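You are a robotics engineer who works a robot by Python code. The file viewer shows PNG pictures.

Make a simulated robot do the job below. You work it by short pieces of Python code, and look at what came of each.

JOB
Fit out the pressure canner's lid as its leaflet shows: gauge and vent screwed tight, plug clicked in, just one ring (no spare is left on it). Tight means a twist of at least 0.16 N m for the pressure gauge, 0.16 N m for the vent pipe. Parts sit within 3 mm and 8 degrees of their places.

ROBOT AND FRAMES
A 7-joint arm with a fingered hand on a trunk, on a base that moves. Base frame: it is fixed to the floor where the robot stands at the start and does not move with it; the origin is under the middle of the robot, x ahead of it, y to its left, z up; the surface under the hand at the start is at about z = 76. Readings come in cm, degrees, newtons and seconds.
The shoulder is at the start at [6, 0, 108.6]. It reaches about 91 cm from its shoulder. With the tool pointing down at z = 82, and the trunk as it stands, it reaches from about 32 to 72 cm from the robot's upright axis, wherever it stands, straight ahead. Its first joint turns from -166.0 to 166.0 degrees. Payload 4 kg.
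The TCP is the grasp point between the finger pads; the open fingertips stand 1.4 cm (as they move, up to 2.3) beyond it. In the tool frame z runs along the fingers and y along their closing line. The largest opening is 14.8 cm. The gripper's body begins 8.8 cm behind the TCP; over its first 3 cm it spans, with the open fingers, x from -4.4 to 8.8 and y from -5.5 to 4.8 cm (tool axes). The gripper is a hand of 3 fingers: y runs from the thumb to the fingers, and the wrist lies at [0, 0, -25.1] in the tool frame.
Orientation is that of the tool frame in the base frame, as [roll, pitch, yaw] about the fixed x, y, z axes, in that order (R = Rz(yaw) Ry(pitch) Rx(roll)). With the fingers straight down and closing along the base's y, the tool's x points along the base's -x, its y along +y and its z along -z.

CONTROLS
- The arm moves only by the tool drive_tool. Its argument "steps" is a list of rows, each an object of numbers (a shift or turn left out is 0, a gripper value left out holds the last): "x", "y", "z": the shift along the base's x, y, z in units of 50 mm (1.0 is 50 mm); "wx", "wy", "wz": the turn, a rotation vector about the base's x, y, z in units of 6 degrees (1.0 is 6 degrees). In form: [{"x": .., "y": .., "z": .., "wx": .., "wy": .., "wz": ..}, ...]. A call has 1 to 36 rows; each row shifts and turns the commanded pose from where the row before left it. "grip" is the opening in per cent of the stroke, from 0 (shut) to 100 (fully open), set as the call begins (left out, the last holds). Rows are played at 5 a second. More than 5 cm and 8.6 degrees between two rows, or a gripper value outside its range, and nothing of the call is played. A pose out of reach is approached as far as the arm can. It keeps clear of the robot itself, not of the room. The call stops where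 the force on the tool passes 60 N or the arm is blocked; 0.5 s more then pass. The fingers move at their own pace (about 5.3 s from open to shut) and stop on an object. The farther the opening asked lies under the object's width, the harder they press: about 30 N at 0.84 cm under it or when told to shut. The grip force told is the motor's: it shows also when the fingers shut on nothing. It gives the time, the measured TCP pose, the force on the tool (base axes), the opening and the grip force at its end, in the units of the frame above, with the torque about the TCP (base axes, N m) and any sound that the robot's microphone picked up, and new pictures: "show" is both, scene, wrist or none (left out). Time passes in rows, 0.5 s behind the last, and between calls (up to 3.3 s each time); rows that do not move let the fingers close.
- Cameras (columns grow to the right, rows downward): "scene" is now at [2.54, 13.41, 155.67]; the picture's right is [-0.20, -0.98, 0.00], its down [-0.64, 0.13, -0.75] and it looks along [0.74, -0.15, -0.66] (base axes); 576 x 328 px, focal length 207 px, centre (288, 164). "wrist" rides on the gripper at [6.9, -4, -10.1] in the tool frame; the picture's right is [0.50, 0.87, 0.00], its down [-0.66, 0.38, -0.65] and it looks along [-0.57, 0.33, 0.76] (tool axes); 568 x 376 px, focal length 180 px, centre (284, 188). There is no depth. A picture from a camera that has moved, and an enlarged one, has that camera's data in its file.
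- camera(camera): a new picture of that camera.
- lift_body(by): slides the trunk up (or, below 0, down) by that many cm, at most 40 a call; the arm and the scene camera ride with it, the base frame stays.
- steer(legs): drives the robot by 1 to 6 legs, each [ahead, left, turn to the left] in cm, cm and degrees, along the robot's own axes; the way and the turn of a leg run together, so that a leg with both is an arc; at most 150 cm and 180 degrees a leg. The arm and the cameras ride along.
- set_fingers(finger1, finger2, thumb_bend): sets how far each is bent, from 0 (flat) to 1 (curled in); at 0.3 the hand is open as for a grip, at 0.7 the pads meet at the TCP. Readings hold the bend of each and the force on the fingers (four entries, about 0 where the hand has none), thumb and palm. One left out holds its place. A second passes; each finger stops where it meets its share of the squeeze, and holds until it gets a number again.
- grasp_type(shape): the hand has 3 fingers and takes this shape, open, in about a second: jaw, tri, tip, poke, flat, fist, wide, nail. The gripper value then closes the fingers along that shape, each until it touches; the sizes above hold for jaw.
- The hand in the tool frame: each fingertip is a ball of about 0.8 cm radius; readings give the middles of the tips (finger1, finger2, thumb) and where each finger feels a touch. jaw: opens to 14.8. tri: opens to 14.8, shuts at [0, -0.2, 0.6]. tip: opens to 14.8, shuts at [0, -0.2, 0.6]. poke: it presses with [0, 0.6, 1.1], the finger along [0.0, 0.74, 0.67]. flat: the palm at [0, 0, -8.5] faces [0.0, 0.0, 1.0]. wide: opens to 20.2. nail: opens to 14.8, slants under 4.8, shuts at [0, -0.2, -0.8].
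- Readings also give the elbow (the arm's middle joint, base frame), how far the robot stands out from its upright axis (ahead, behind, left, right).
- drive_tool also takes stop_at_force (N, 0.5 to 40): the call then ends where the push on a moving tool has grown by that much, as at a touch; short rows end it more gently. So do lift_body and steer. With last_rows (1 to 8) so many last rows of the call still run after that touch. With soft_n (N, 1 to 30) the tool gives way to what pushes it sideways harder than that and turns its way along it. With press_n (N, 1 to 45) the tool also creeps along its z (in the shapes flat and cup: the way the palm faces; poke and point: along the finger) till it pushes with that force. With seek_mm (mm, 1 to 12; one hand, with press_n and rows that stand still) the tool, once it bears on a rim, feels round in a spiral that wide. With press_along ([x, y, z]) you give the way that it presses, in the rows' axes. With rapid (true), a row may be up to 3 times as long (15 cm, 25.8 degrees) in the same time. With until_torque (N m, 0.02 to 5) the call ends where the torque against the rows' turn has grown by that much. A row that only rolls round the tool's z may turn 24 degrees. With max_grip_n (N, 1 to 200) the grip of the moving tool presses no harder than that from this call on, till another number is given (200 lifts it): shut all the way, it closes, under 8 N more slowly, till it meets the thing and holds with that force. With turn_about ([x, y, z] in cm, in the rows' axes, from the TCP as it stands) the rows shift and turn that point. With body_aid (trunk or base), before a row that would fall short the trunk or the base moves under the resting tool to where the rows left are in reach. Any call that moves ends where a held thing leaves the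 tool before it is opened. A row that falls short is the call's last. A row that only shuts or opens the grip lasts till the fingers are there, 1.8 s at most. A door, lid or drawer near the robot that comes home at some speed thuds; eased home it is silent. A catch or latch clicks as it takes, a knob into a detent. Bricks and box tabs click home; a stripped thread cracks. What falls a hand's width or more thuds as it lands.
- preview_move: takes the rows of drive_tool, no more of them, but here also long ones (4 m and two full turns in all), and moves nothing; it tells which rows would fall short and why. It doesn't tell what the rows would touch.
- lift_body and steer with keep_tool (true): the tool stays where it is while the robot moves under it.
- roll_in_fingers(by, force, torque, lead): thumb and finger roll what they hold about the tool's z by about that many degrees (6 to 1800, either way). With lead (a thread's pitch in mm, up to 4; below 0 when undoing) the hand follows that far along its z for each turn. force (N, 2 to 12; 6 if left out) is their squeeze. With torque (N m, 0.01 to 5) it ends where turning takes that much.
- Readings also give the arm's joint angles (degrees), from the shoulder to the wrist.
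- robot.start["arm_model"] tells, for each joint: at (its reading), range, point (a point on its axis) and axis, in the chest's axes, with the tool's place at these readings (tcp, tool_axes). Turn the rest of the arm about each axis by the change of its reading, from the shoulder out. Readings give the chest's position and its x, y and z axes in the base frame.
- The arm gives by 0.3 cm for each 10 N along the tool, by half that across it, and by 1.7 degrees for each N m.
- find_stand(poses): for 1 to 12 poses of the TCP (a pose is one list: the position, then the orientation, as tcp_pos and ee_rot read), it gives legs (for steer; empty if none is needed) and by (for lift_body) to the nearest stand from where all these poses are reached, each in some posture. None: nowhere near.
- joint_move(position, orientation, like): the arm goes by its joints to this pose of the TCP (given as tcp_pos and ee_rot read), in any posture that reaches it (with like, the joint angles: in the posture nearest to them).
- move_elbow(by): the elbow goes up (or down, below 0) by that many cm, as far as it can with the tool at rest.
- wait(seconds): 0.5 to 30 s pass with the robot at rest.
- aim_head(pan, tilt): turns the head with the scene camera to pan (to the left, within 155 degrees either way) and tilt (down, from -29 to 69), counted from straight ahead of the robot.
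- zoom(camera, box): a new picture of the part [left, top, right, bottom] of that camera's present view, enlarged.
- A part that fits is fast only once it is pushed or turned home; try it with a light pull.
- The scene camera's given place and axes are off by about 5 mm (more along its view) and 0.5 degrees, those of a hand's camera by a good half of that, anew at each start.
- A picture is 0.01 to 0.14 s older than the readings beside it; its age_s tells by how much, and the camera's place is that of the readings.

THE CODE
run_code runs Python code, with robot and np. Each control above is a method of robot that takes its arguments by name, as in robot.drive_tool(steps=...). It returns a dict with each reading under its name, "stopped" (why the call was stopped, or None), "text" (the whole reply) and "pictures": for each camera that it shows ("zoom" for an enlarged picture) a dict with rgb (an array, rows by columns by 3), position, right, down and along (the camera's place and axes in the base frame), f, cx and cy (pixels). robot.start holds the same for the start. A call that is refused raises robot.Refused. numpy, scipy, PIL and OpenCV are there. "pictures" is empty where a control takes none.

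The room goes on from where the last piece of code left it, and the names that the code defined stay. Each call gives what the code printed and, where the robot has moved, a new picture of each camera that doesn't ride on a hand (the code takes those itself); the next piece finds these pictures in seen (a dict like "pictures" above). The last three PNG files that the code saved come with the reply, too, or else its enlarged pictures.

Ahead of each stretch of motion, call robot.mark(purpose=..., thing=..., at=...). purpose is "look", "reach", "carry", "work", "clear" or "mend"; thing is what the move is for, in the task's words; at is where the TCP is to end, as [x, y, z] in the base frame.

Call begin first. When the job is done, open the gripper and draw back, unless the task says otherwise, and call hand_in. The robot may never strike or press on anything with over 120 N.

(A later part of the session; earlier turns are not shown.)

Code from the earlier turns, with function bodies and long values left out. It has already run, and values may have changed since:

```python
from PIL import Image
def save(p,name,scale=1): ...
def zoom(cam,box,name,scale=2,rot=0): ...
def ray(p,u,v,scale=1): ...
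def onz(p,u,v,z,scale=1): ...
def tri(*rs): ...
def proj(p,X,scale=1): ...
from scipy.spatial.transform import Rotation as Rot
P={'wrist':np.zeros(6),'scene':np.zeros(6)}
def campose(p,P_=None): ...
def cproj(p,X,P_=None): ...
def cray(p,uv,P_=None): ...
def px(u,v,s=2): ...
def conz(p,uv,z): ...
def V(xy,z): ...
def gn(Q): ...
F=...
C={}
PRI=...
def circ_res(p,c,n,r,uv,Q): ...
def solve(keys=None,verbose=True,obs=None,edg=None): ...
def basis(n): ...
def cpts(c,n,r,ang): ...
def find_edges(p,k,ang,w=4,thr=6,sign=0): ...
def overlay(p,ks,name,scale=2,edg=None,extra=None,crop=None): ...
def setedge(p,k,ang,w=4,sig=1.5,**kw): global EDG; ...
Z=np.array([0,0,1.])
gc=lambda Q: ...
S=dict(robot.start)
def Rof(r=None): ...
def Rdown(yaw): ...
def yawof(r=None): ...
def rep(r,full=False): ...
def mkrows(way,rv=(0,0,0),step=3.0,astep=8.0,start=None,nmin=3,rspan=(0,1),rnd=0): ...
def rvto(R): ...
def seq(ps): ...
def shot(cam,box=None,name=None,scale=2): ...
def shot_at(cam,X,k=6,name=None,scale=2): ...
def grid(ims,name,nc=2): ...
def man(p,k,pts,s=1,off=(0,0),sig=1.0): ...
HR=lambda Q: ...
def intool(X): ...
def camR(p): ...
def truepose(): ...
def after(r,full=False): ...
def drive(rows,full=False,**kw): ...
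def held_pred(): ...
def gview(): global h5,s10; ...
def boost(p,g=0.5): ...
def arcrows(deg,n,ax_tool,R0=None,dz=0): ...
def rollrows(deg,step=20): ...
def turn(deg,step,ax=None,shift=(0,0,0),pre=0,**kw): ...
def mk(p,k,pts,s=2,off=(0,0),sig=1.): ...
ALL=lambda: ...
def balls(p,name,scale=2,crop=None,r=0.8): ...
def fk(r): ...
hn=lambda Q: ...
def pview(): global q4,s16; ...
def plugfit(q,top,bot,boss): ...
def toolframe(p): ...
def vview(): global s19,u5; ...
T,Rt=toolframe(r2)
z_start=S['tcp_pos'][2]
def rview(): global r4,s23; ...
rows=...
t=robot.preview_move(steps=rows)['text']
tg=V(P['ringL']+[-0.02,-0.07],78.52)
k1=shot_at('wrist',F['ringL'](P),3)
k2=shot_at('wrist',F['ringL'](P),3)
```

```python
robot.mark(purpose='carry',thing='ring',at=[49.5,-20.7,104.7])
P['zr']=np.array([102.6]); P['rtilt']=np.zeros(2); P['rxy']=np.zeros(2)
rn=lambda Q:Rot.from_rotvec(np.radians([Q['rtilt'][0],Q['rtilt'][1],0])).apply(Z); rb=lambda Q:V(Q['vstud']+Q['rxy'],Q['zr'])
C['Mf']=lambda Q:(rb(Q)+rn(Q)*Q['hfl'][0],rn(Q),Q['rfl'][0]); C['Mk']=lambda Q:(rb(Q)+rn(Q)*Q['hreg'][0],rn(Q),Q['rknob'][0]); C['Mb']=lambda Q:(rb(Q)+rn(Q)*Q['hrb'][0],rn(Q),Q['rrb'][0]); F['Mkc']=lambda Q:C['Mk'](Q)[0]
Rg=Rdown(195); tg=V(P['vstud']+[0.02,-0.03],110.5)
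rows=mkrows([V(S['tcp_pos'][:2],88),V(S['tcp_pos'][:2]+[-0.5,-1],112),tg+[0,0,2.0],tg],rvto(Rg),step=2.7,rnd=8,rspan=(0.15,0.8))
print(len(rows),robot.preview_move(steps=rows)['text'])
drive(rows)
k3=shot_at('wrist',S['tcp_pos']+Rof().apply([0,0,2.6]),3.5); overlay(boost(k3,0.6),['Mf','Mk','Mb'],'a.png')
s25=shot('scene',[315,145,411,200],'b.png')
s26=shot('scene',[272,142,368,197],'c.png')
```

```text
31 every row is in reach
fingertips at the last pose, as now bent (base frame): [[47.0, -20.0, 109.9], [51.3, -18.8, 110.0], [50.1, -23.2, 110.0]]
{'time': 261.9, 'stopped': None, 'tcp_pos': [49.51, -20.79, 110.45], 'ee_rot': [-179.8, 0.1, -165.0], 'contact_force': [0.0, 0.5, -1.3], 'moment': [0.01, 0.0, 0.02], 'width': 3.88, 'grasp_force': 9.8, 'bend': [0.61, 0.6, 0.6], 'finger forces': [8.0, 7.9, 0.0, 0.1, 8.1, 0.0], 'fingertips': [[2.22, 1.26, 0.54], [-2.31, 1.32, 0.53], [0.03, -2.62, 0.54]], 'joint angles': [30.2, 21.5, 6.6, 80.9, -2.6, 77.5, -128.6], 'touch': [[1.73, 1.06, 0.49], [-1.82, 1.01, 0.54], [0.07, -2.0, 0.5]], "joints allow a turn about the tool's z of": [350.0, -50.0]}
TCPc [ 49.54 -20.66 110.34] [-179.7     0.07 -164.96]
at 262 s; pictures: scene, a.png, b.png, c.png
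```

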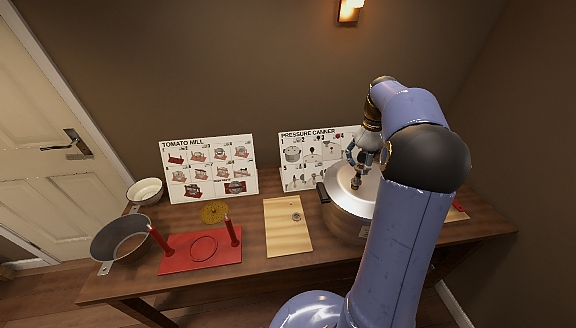

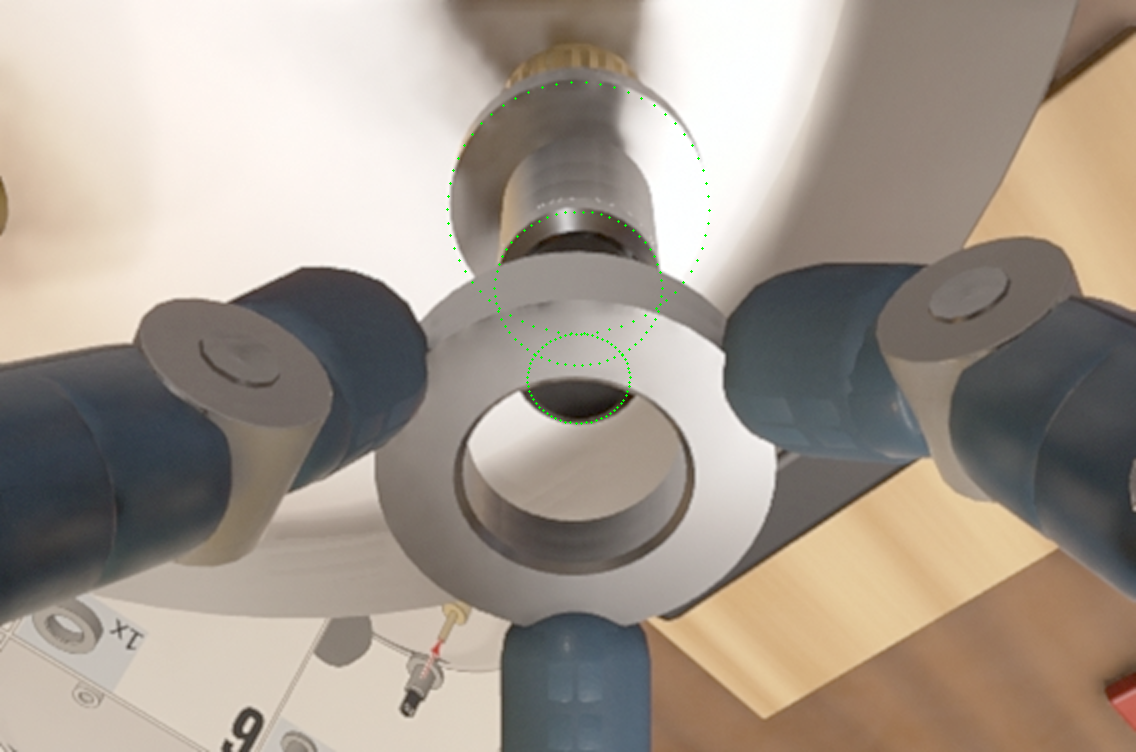

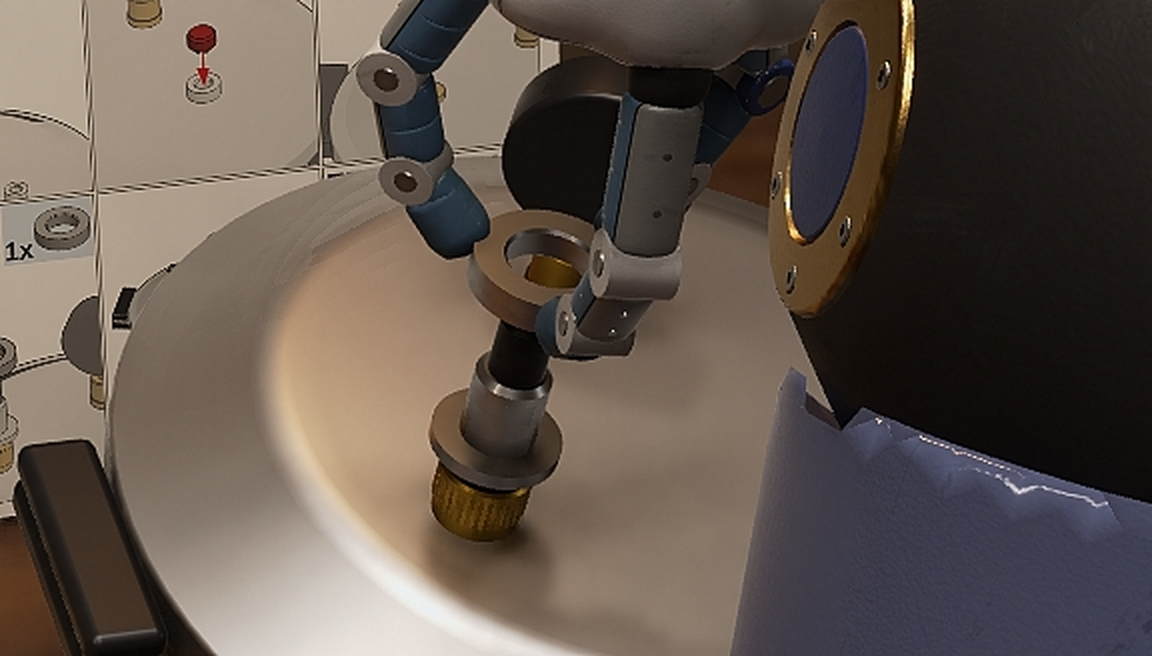

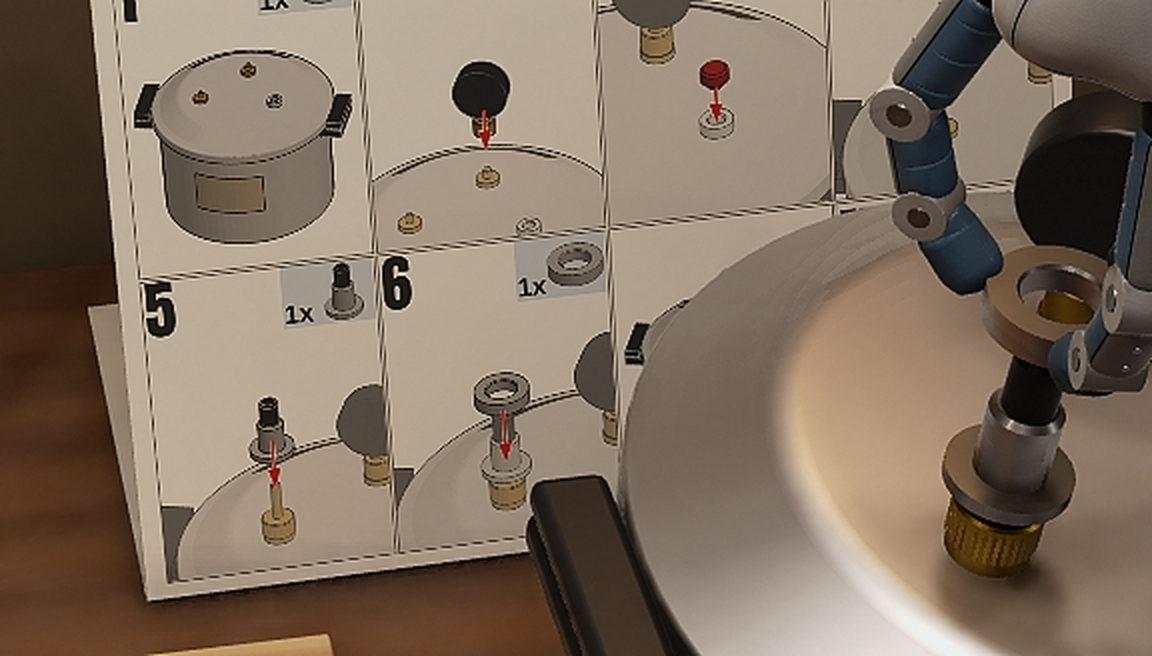

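```python
kb=boost(k3,0.6)
P.setdefault('pose_'+k3['pid'],np.zeros(6))
E=[(kb,'Mf',find_edges(kb,'Mf',np.arange(130,350,6),3),1.),(kb,'Mb',find_edges(kb,'Mb',np.arange(170,280,8),2.5),1.5)]
PRI['rtilt']=(np.zeros(2),np.ones(2)*1.0)
solve(['rxy','zr','rtilt'],obs=[],edg=E)
P['hp']=S['tcp_pos']+Rof().apply([0,0,0.5]); P['hpr']=np.zeros(2)
C['Ko']=lambda Q:(Q['hp'],hn(Q),Q['rro'][0]); C['Ki']=lambda Q:(Q['hp'],hn(Q),Q['rri'][0]); C['Kb']=lambda Q:(Q['hp']-hn(Q)*Q['hring'][0],hn(Q),Q['rro'][0])
E2=[mk(kb,'Ko',[(375,465),(775,470),(575,300),(420,565),(735,562)]),mk(kb,'Ki',[(453,472),(695,472),(575,575),(575,376)])]
solve(['hp','hpr'],obs=[],edg=E2,verbose=False)
E2=[(kb,'Ko',find_edges(kb,'Ko',np.arange(0,360,6),2),1.),(kb,'Ki',find_edges(kb,'Ki',np.arange(0,360,6),2,sign=1),1.)]
solve(['hp','hpr'],obs=[],edg=E2)
print('ring bottom - body top',C['Kb'](P)[0]-C['Mb'](P)[0],' - flange',C['Kb'](P)[0]-C['Mf'](P)[0],'in tool',intool(P['hp']))
overlay(kb,['Mf','Mb','Mk','Ko','Ki','Kb'],'a.png',edg=E+E2)
```

```text
cost 1.4
rxy [0.02 0.04] +- [0.03 0.02]
zr [102.31] +- [0.1]
rtilt [-0.32  0.46] +- [0.53 0.36]
cost 6.4
hp [ 49.51 -20.7  109.88] +- [0.01 0.01 0.03]
hpr [0.   0.21] +- [0.34 0.34]
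ring bottom - body top [-0.06 -0.14  3.66]  - flange [-0.04 -0.13  6.04] in tool [ 0.04 -0.03  0.46]
at 262 s; pictures: a.png
```

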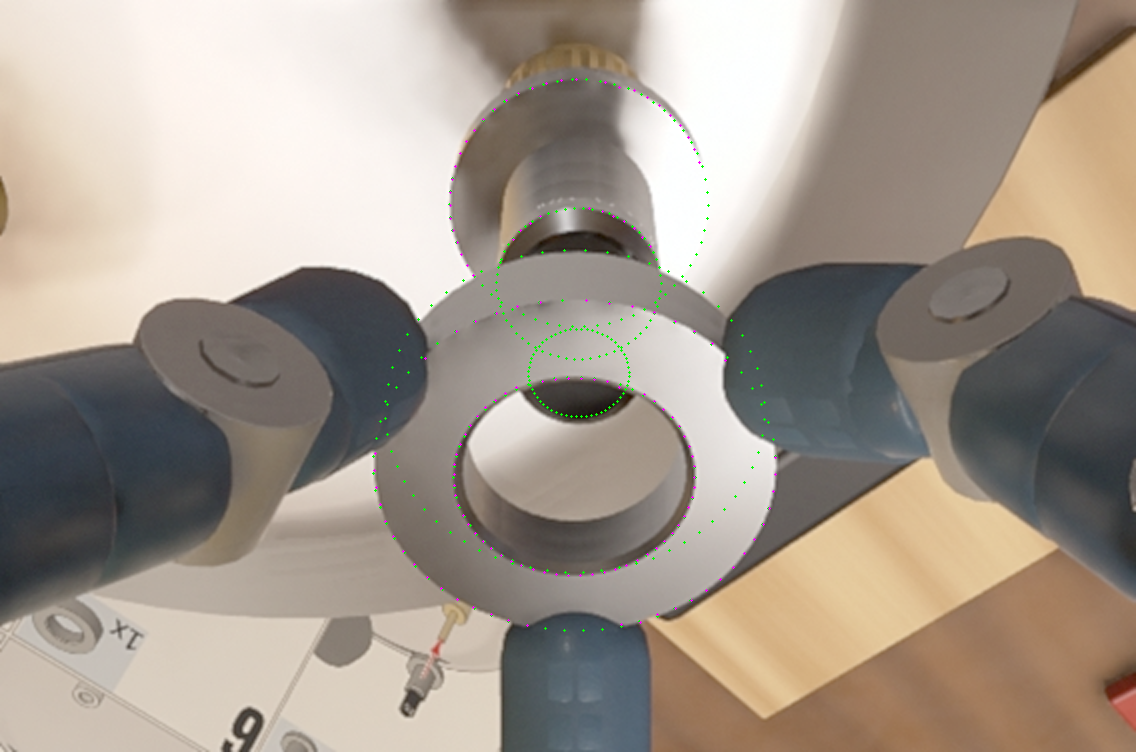

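```python
z_start=S['tcp_pos'][2]
rows=mkrows([S['tcp_pos']+[0.02,0.10,-1.4],S['tcp_pos']+[0.02,0.10,-3.1]],step=0.45)+[dict(z=-0.14/5)]*5+[dict(z=-0.25/5)]*6+[dict(z=-0.12/5)]*9
r=drive(rows,stop_at_force=3.5)
print('sunk',z_start-S['tcp_pos'][2]); rview()
```

```text
{'time': 268.4, 'stopped': "stopped in row 30: the force on the tool changed by as much as was asked; the commanded pose now lies on the row's line, as far along as the tool got", 'tcp_pos': [49.52, -20.59, 104.53], 'ee_rot': [-179.7, 0.1, -165.0], 'contact_force': [-0.7, 0.4, 1.6], 'moment': [-0.02, 0.01, 0.03], 'width': 3.88, 'grasp_force': 10.1, 'bend': [0.61, 0.6, 0.6], 'finger forces': [8.4, 8.2, 0.0, 0.1, 8.4, 0.0], 'fingertips': [[2.22, 1.26, 0.54], [-2.31, 1.32, 0.53], [0.03, -2.62, 0.54]], 'joint angles': [28.4, 23.3, 4.2, 88.9, -1.9, 67.7, -128.8], 'touch': [[1.62, 1.09, 0.49], [-1.7, 0.98, 0.51], [0.1, -1.95, 0.51]], "joints allow a turn about the tool's z of": [350.0, -50.0], 'stopped in row 30': "the force on the tool changed by as much as was asked; the commanded pose now lies on the row's line, as far along as the tool got"}
TCPc [ 49.54 -20.4  104.42] [-179.62    0.08 -165.02]
sunk 5.914539059377589
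at 268 s; pictures: scene, a.png, b.png
```

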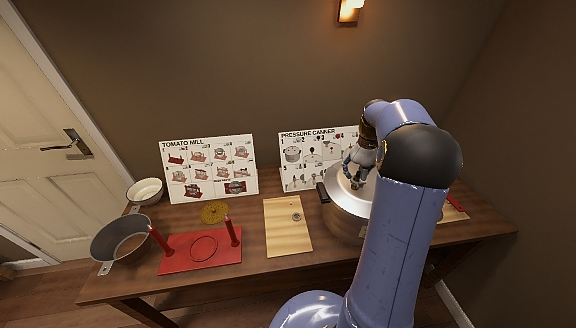

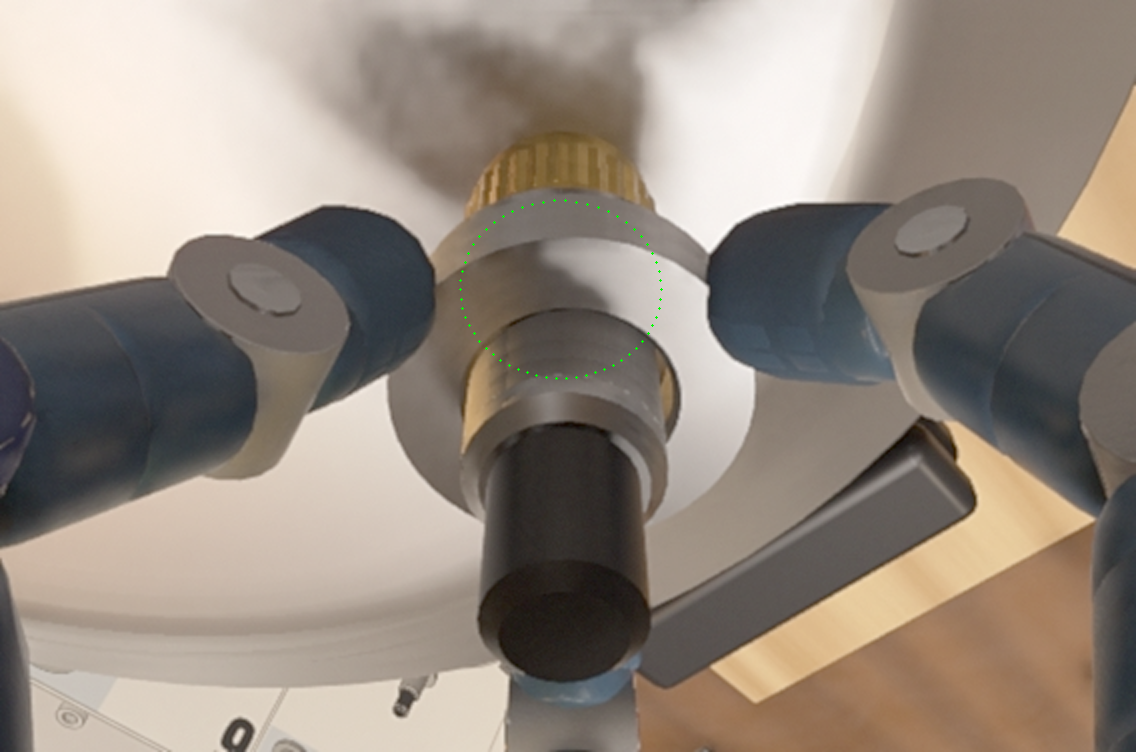

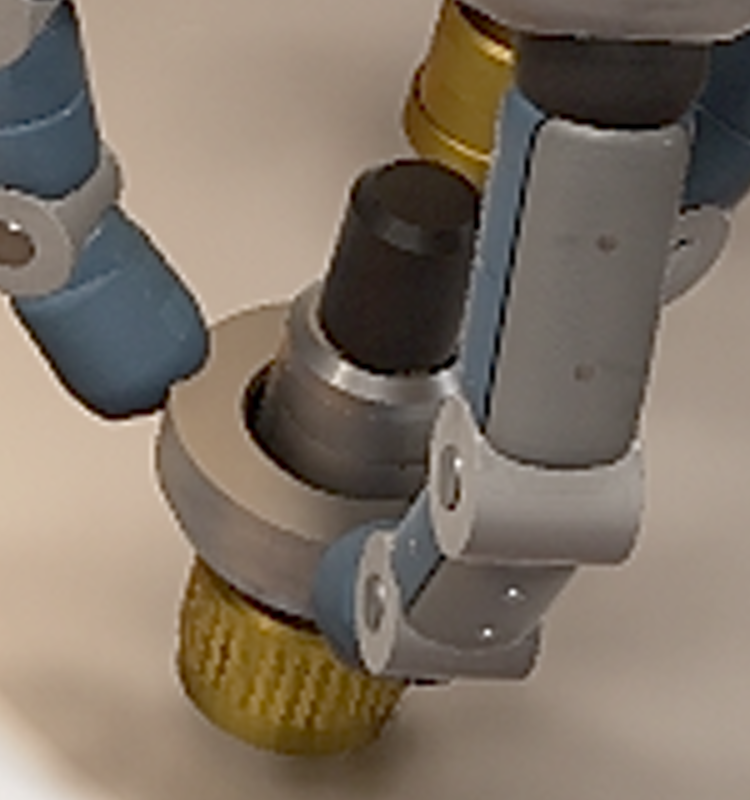

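```python
robot.mark(purpose='clear',thing='ring',at=[48,4,119])
drive([{}],grip=46)
k4=shot_at('wrist',S['tcp_pos']+Rof().apply([0,0,1.0]),3.2)
rows=mkrows([V(S['tcp_pos'][:2],117),[48,6,119]],step=3.0,rnd=6)
drive(rows,grip=70)
s27=shot('scene',[325,145,421,200],'a.png')
k5=shot('wrist',None,'b.png')
save(boost(k4,0.7),'c.png',2)
```

```text
{'time': 269.9, 'stopped': None, 'tcp_pos': [49.52, -20.59, 104.49], 'ee_rot': [-179.7, 0.1, -165.0], 'contact_force': [-0.9, 0.2, 0.3], 'moment': [0.02, 0.02, -0.01], 'width': 6.8, 'grasp_force': 0.1, 'bend': [0.52, 0.52, 0.51], 'finger forces': [0.0, 0.1, 0.0, 0.0, 0.1, 0.0], 'fingertips': [[3.63, 2.1, 0.55], [-3.64, 2.15, 0.57], [0.0, -4.23, 0.57]], 'joint angles': [28.4, 23.3, 4.2, 88.9, -1.9, 67.6, -128.8], 'mean force': [0.0, -0.03, 0.76], "joints allow a turn about the tool's z of": [350.0, -50.0]}
TCPc [ 49.54 -20.39 104.38] [-179.63    0.08 -165.02]
{'time': 273.6, 'stopped': None, 'tcp_pos': [47.82, 5.89, 119.02], 'ee_rot': [-179.7, 0.1, -165.0], 'contact_force': [0.0, -0.9, -0.3], 'moment': [0.04, 0.0, 0.01], 'width': 9.98, 'grasp_force': 0.1, 'bend': [0.42, 0.42, 0.44], 'finger forces': [0.0, 0.0, 0.0, 0.0, 0.1, 0.1], 'fingertips': [[5.24, 3.02, 0.59], [-5.26, 2.93, 0.58], [-0.01, -6.1, 0.57]], 'joint angles': [5.1, 11.0, 16.0, 80.7, -3.3, 88.6, -94.3], "joints allow a turn about the tool's z of": [270.0, -80.0]}
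TCPc [ 48.02   5.86 118.97] [-179.62    0.01 -165.01]
at 274 s; pictures: scene, a.png, b.png, c.png
```

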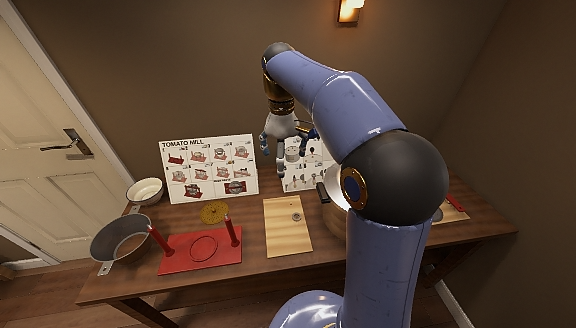

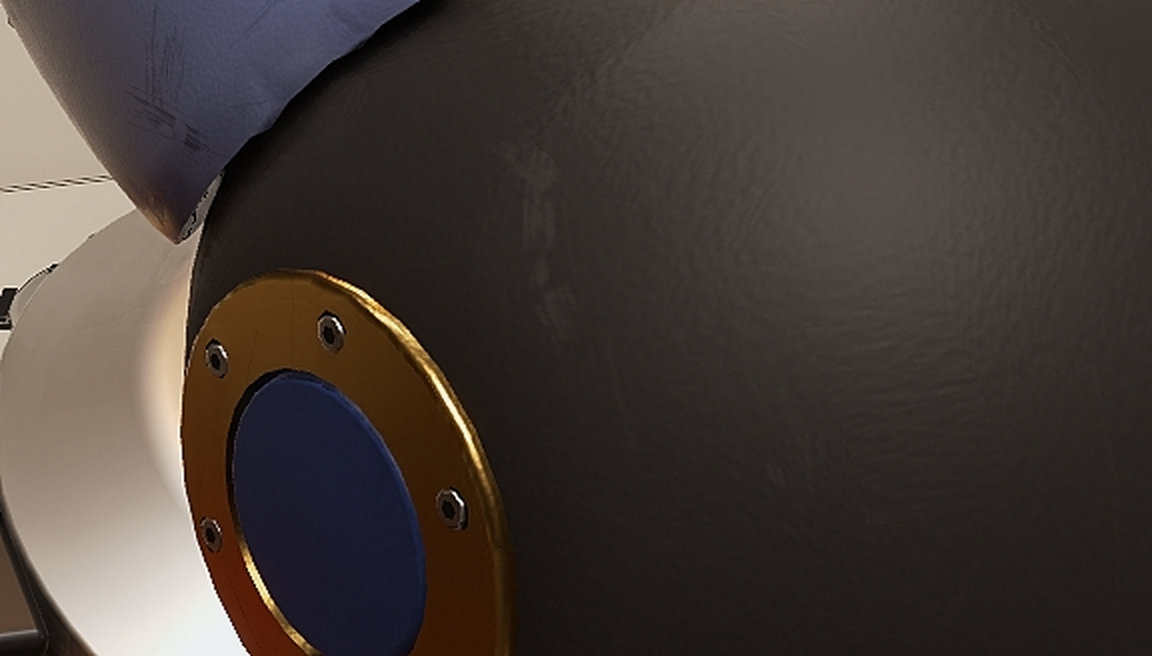

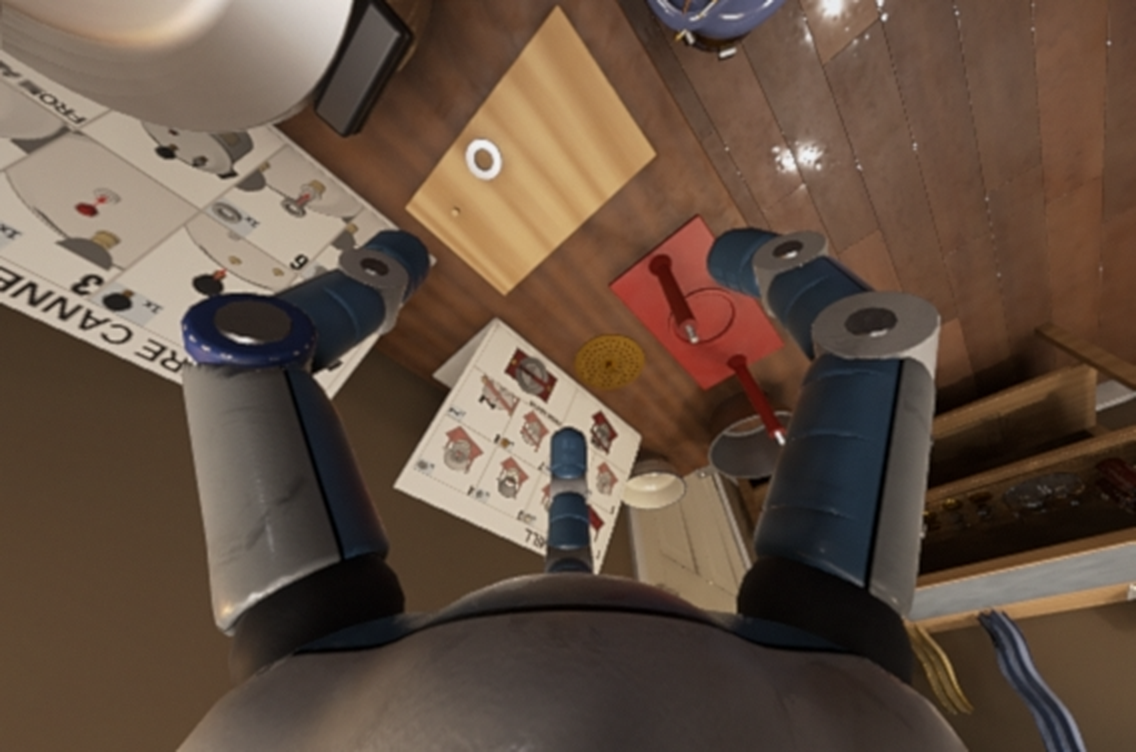

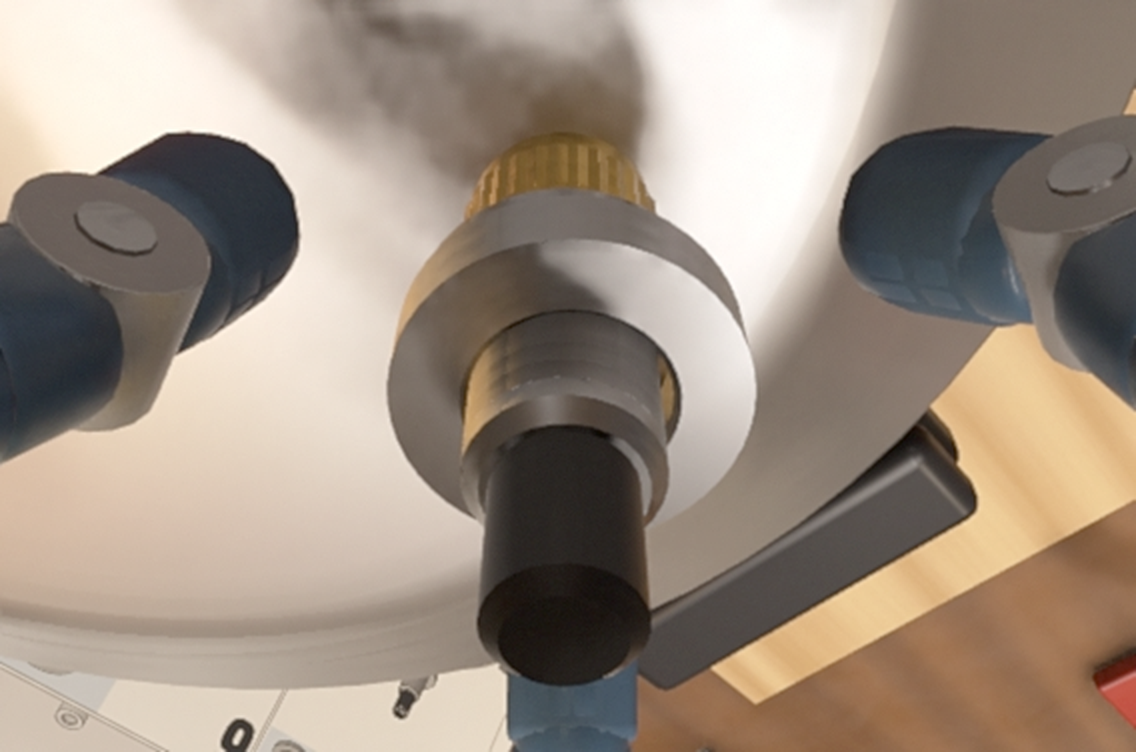

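```python
l2=shot('wrist',[35,45,145,118]); Image.fromarray(l2['rgb']).resize((1136,752),Image.LANCZOS).rotate(215,expand=True,resample=Image.BICUBIC).save('c.png')
robot.mark(purpose='clear',thing='pressure canner lid',at=[45,3,117])
drive(mkrows([[45,3,117]],[0,0,-105],step=1.5),grip=100)
k6=shot('wrist',None,'b.png')
k7=shot_at('wrist',[52,-26,103],5); Image.fromarray(k7['rgb']).resize((1136,752),Image.LANCZOS).rotate(180).save('a.png')
```

```text
{'time': 277.3, 'stopped': None, 'tcp_pos': [44.84, 2.96, 117.2], 'ee_rot': [180.0, 0.4, 89.9], 'contact_force': [-0.4, 0.2, 0.1], 'moment': [-0.01, 0.03, -0.02], 'width': 14.75, 'grasp_force': 0.1, 'bend': [0.3, 0.3, 0.3], 'finger forces': [0.1, 0.0, 0.0, 0.0, 0.1, 0.0], 'fingertips': [[7.06, 4.08, 0.61], [-7.06, 4.14, 0.56], [0.05, -8.2, 0.66]], 'joint angles': [1.5, 4.9, 6.6, 91.3, -0.9, 83.9, 5.1], "joints allow a turn about the tool's z of": [170.0, -180.0]}
TCPc [ 44.86   2.91 117.05] [-179.87    0.29   90.04]
at 277 s; pictures: scene, c.png, b.png, a.png
```

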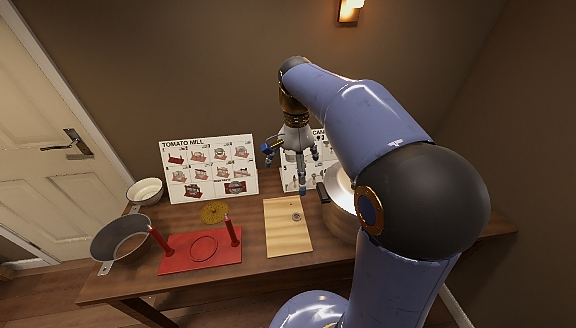

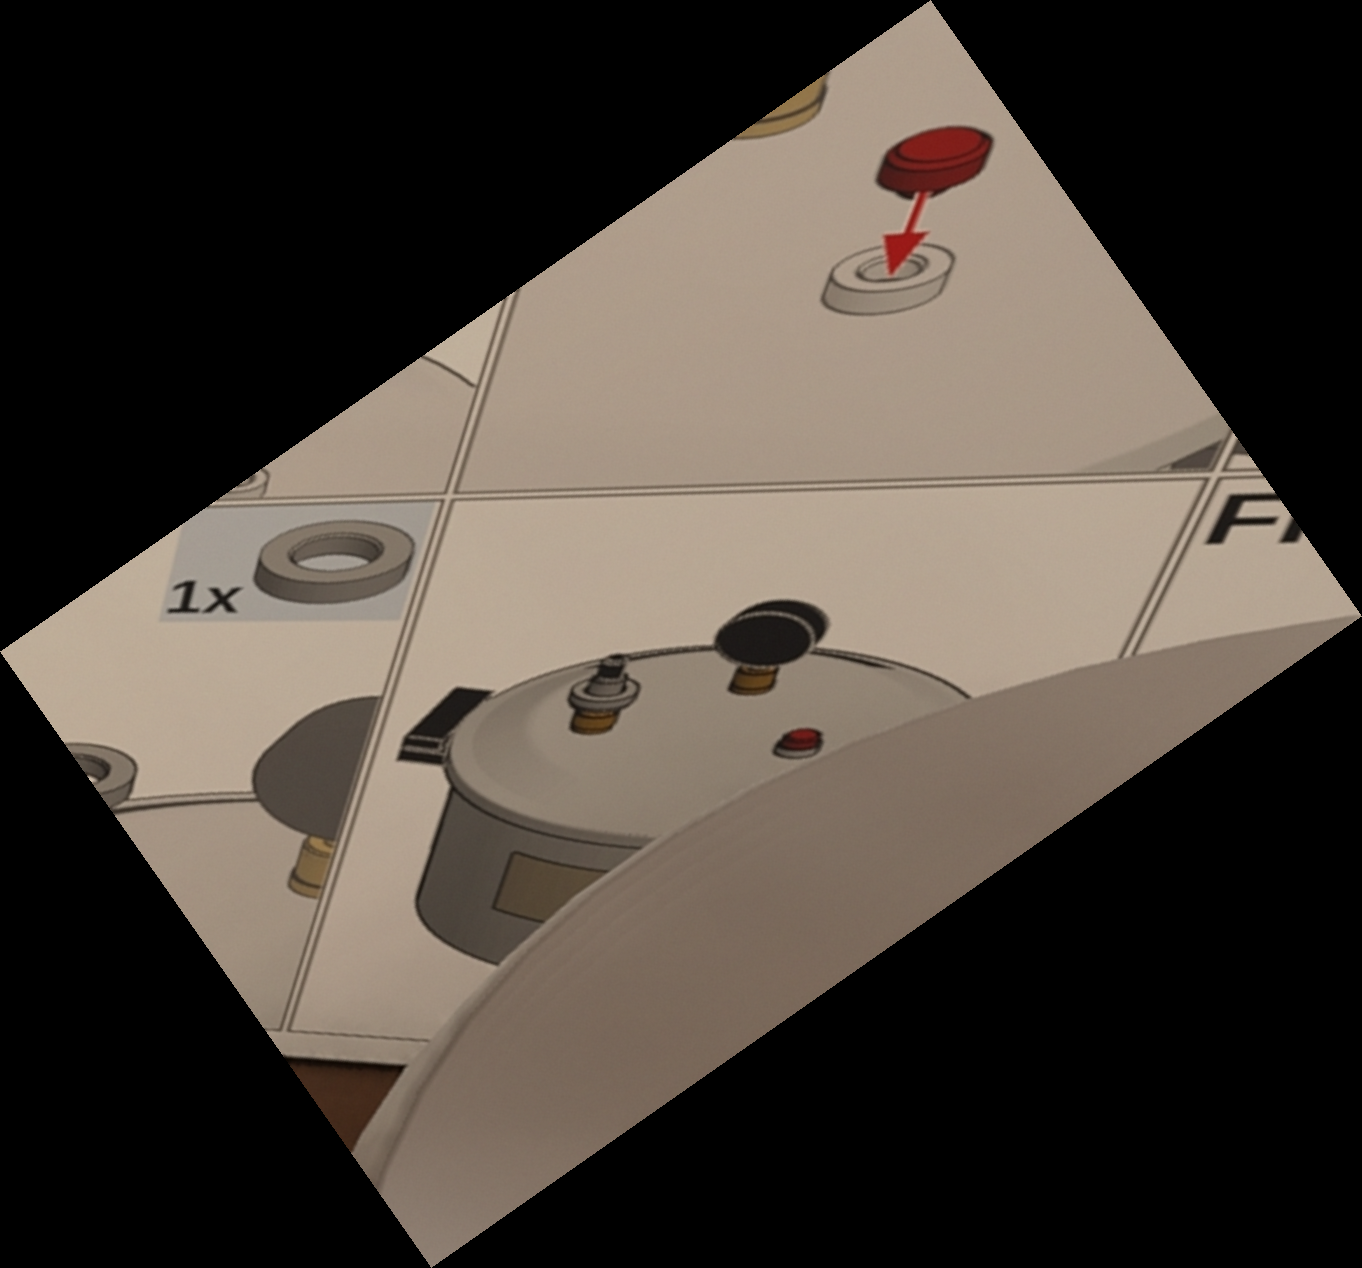

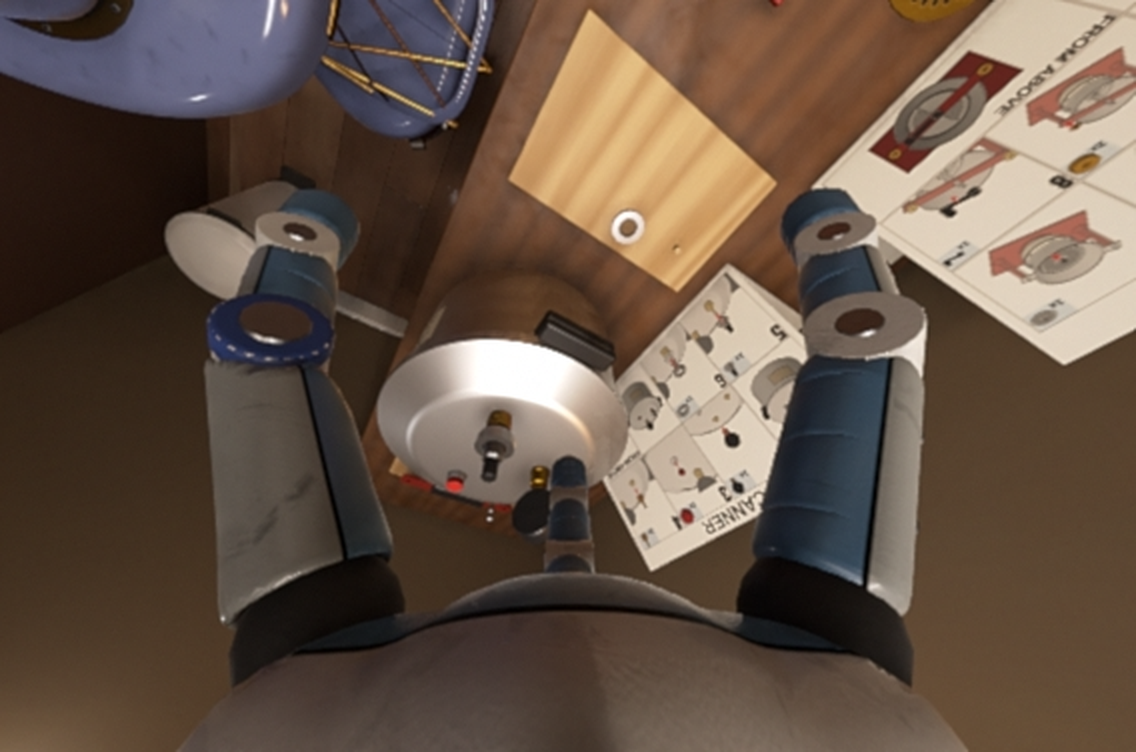

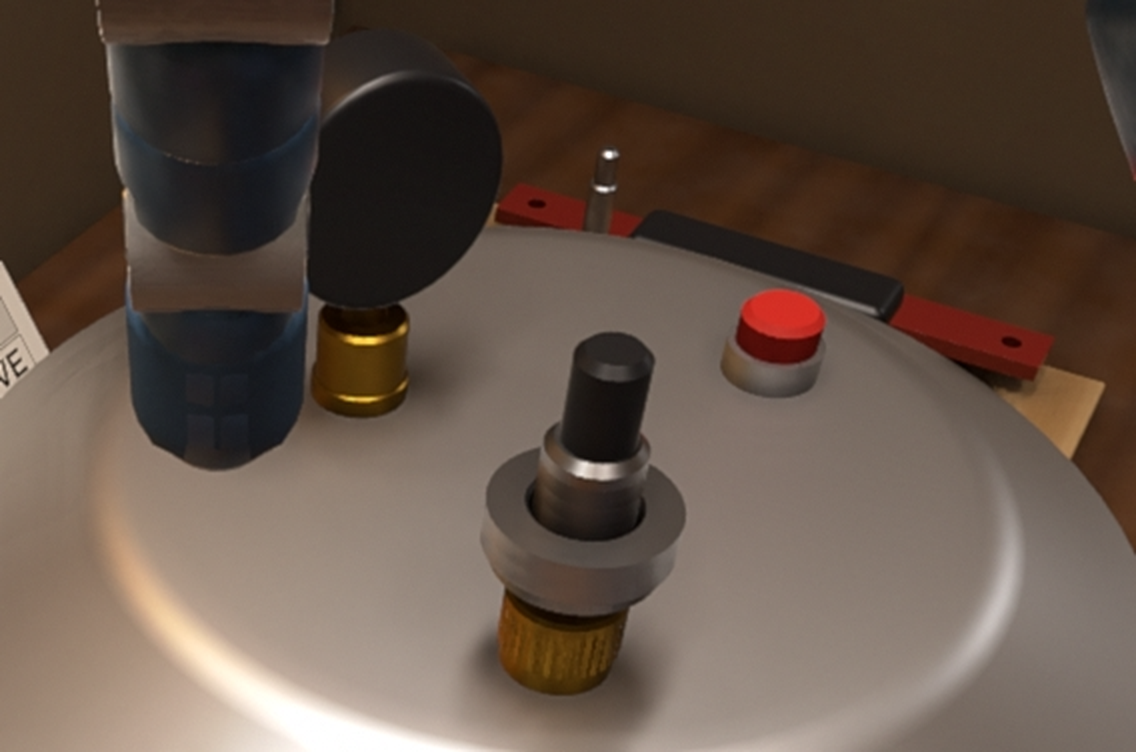

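Request:
hand_in()

```text
Handed in.
```

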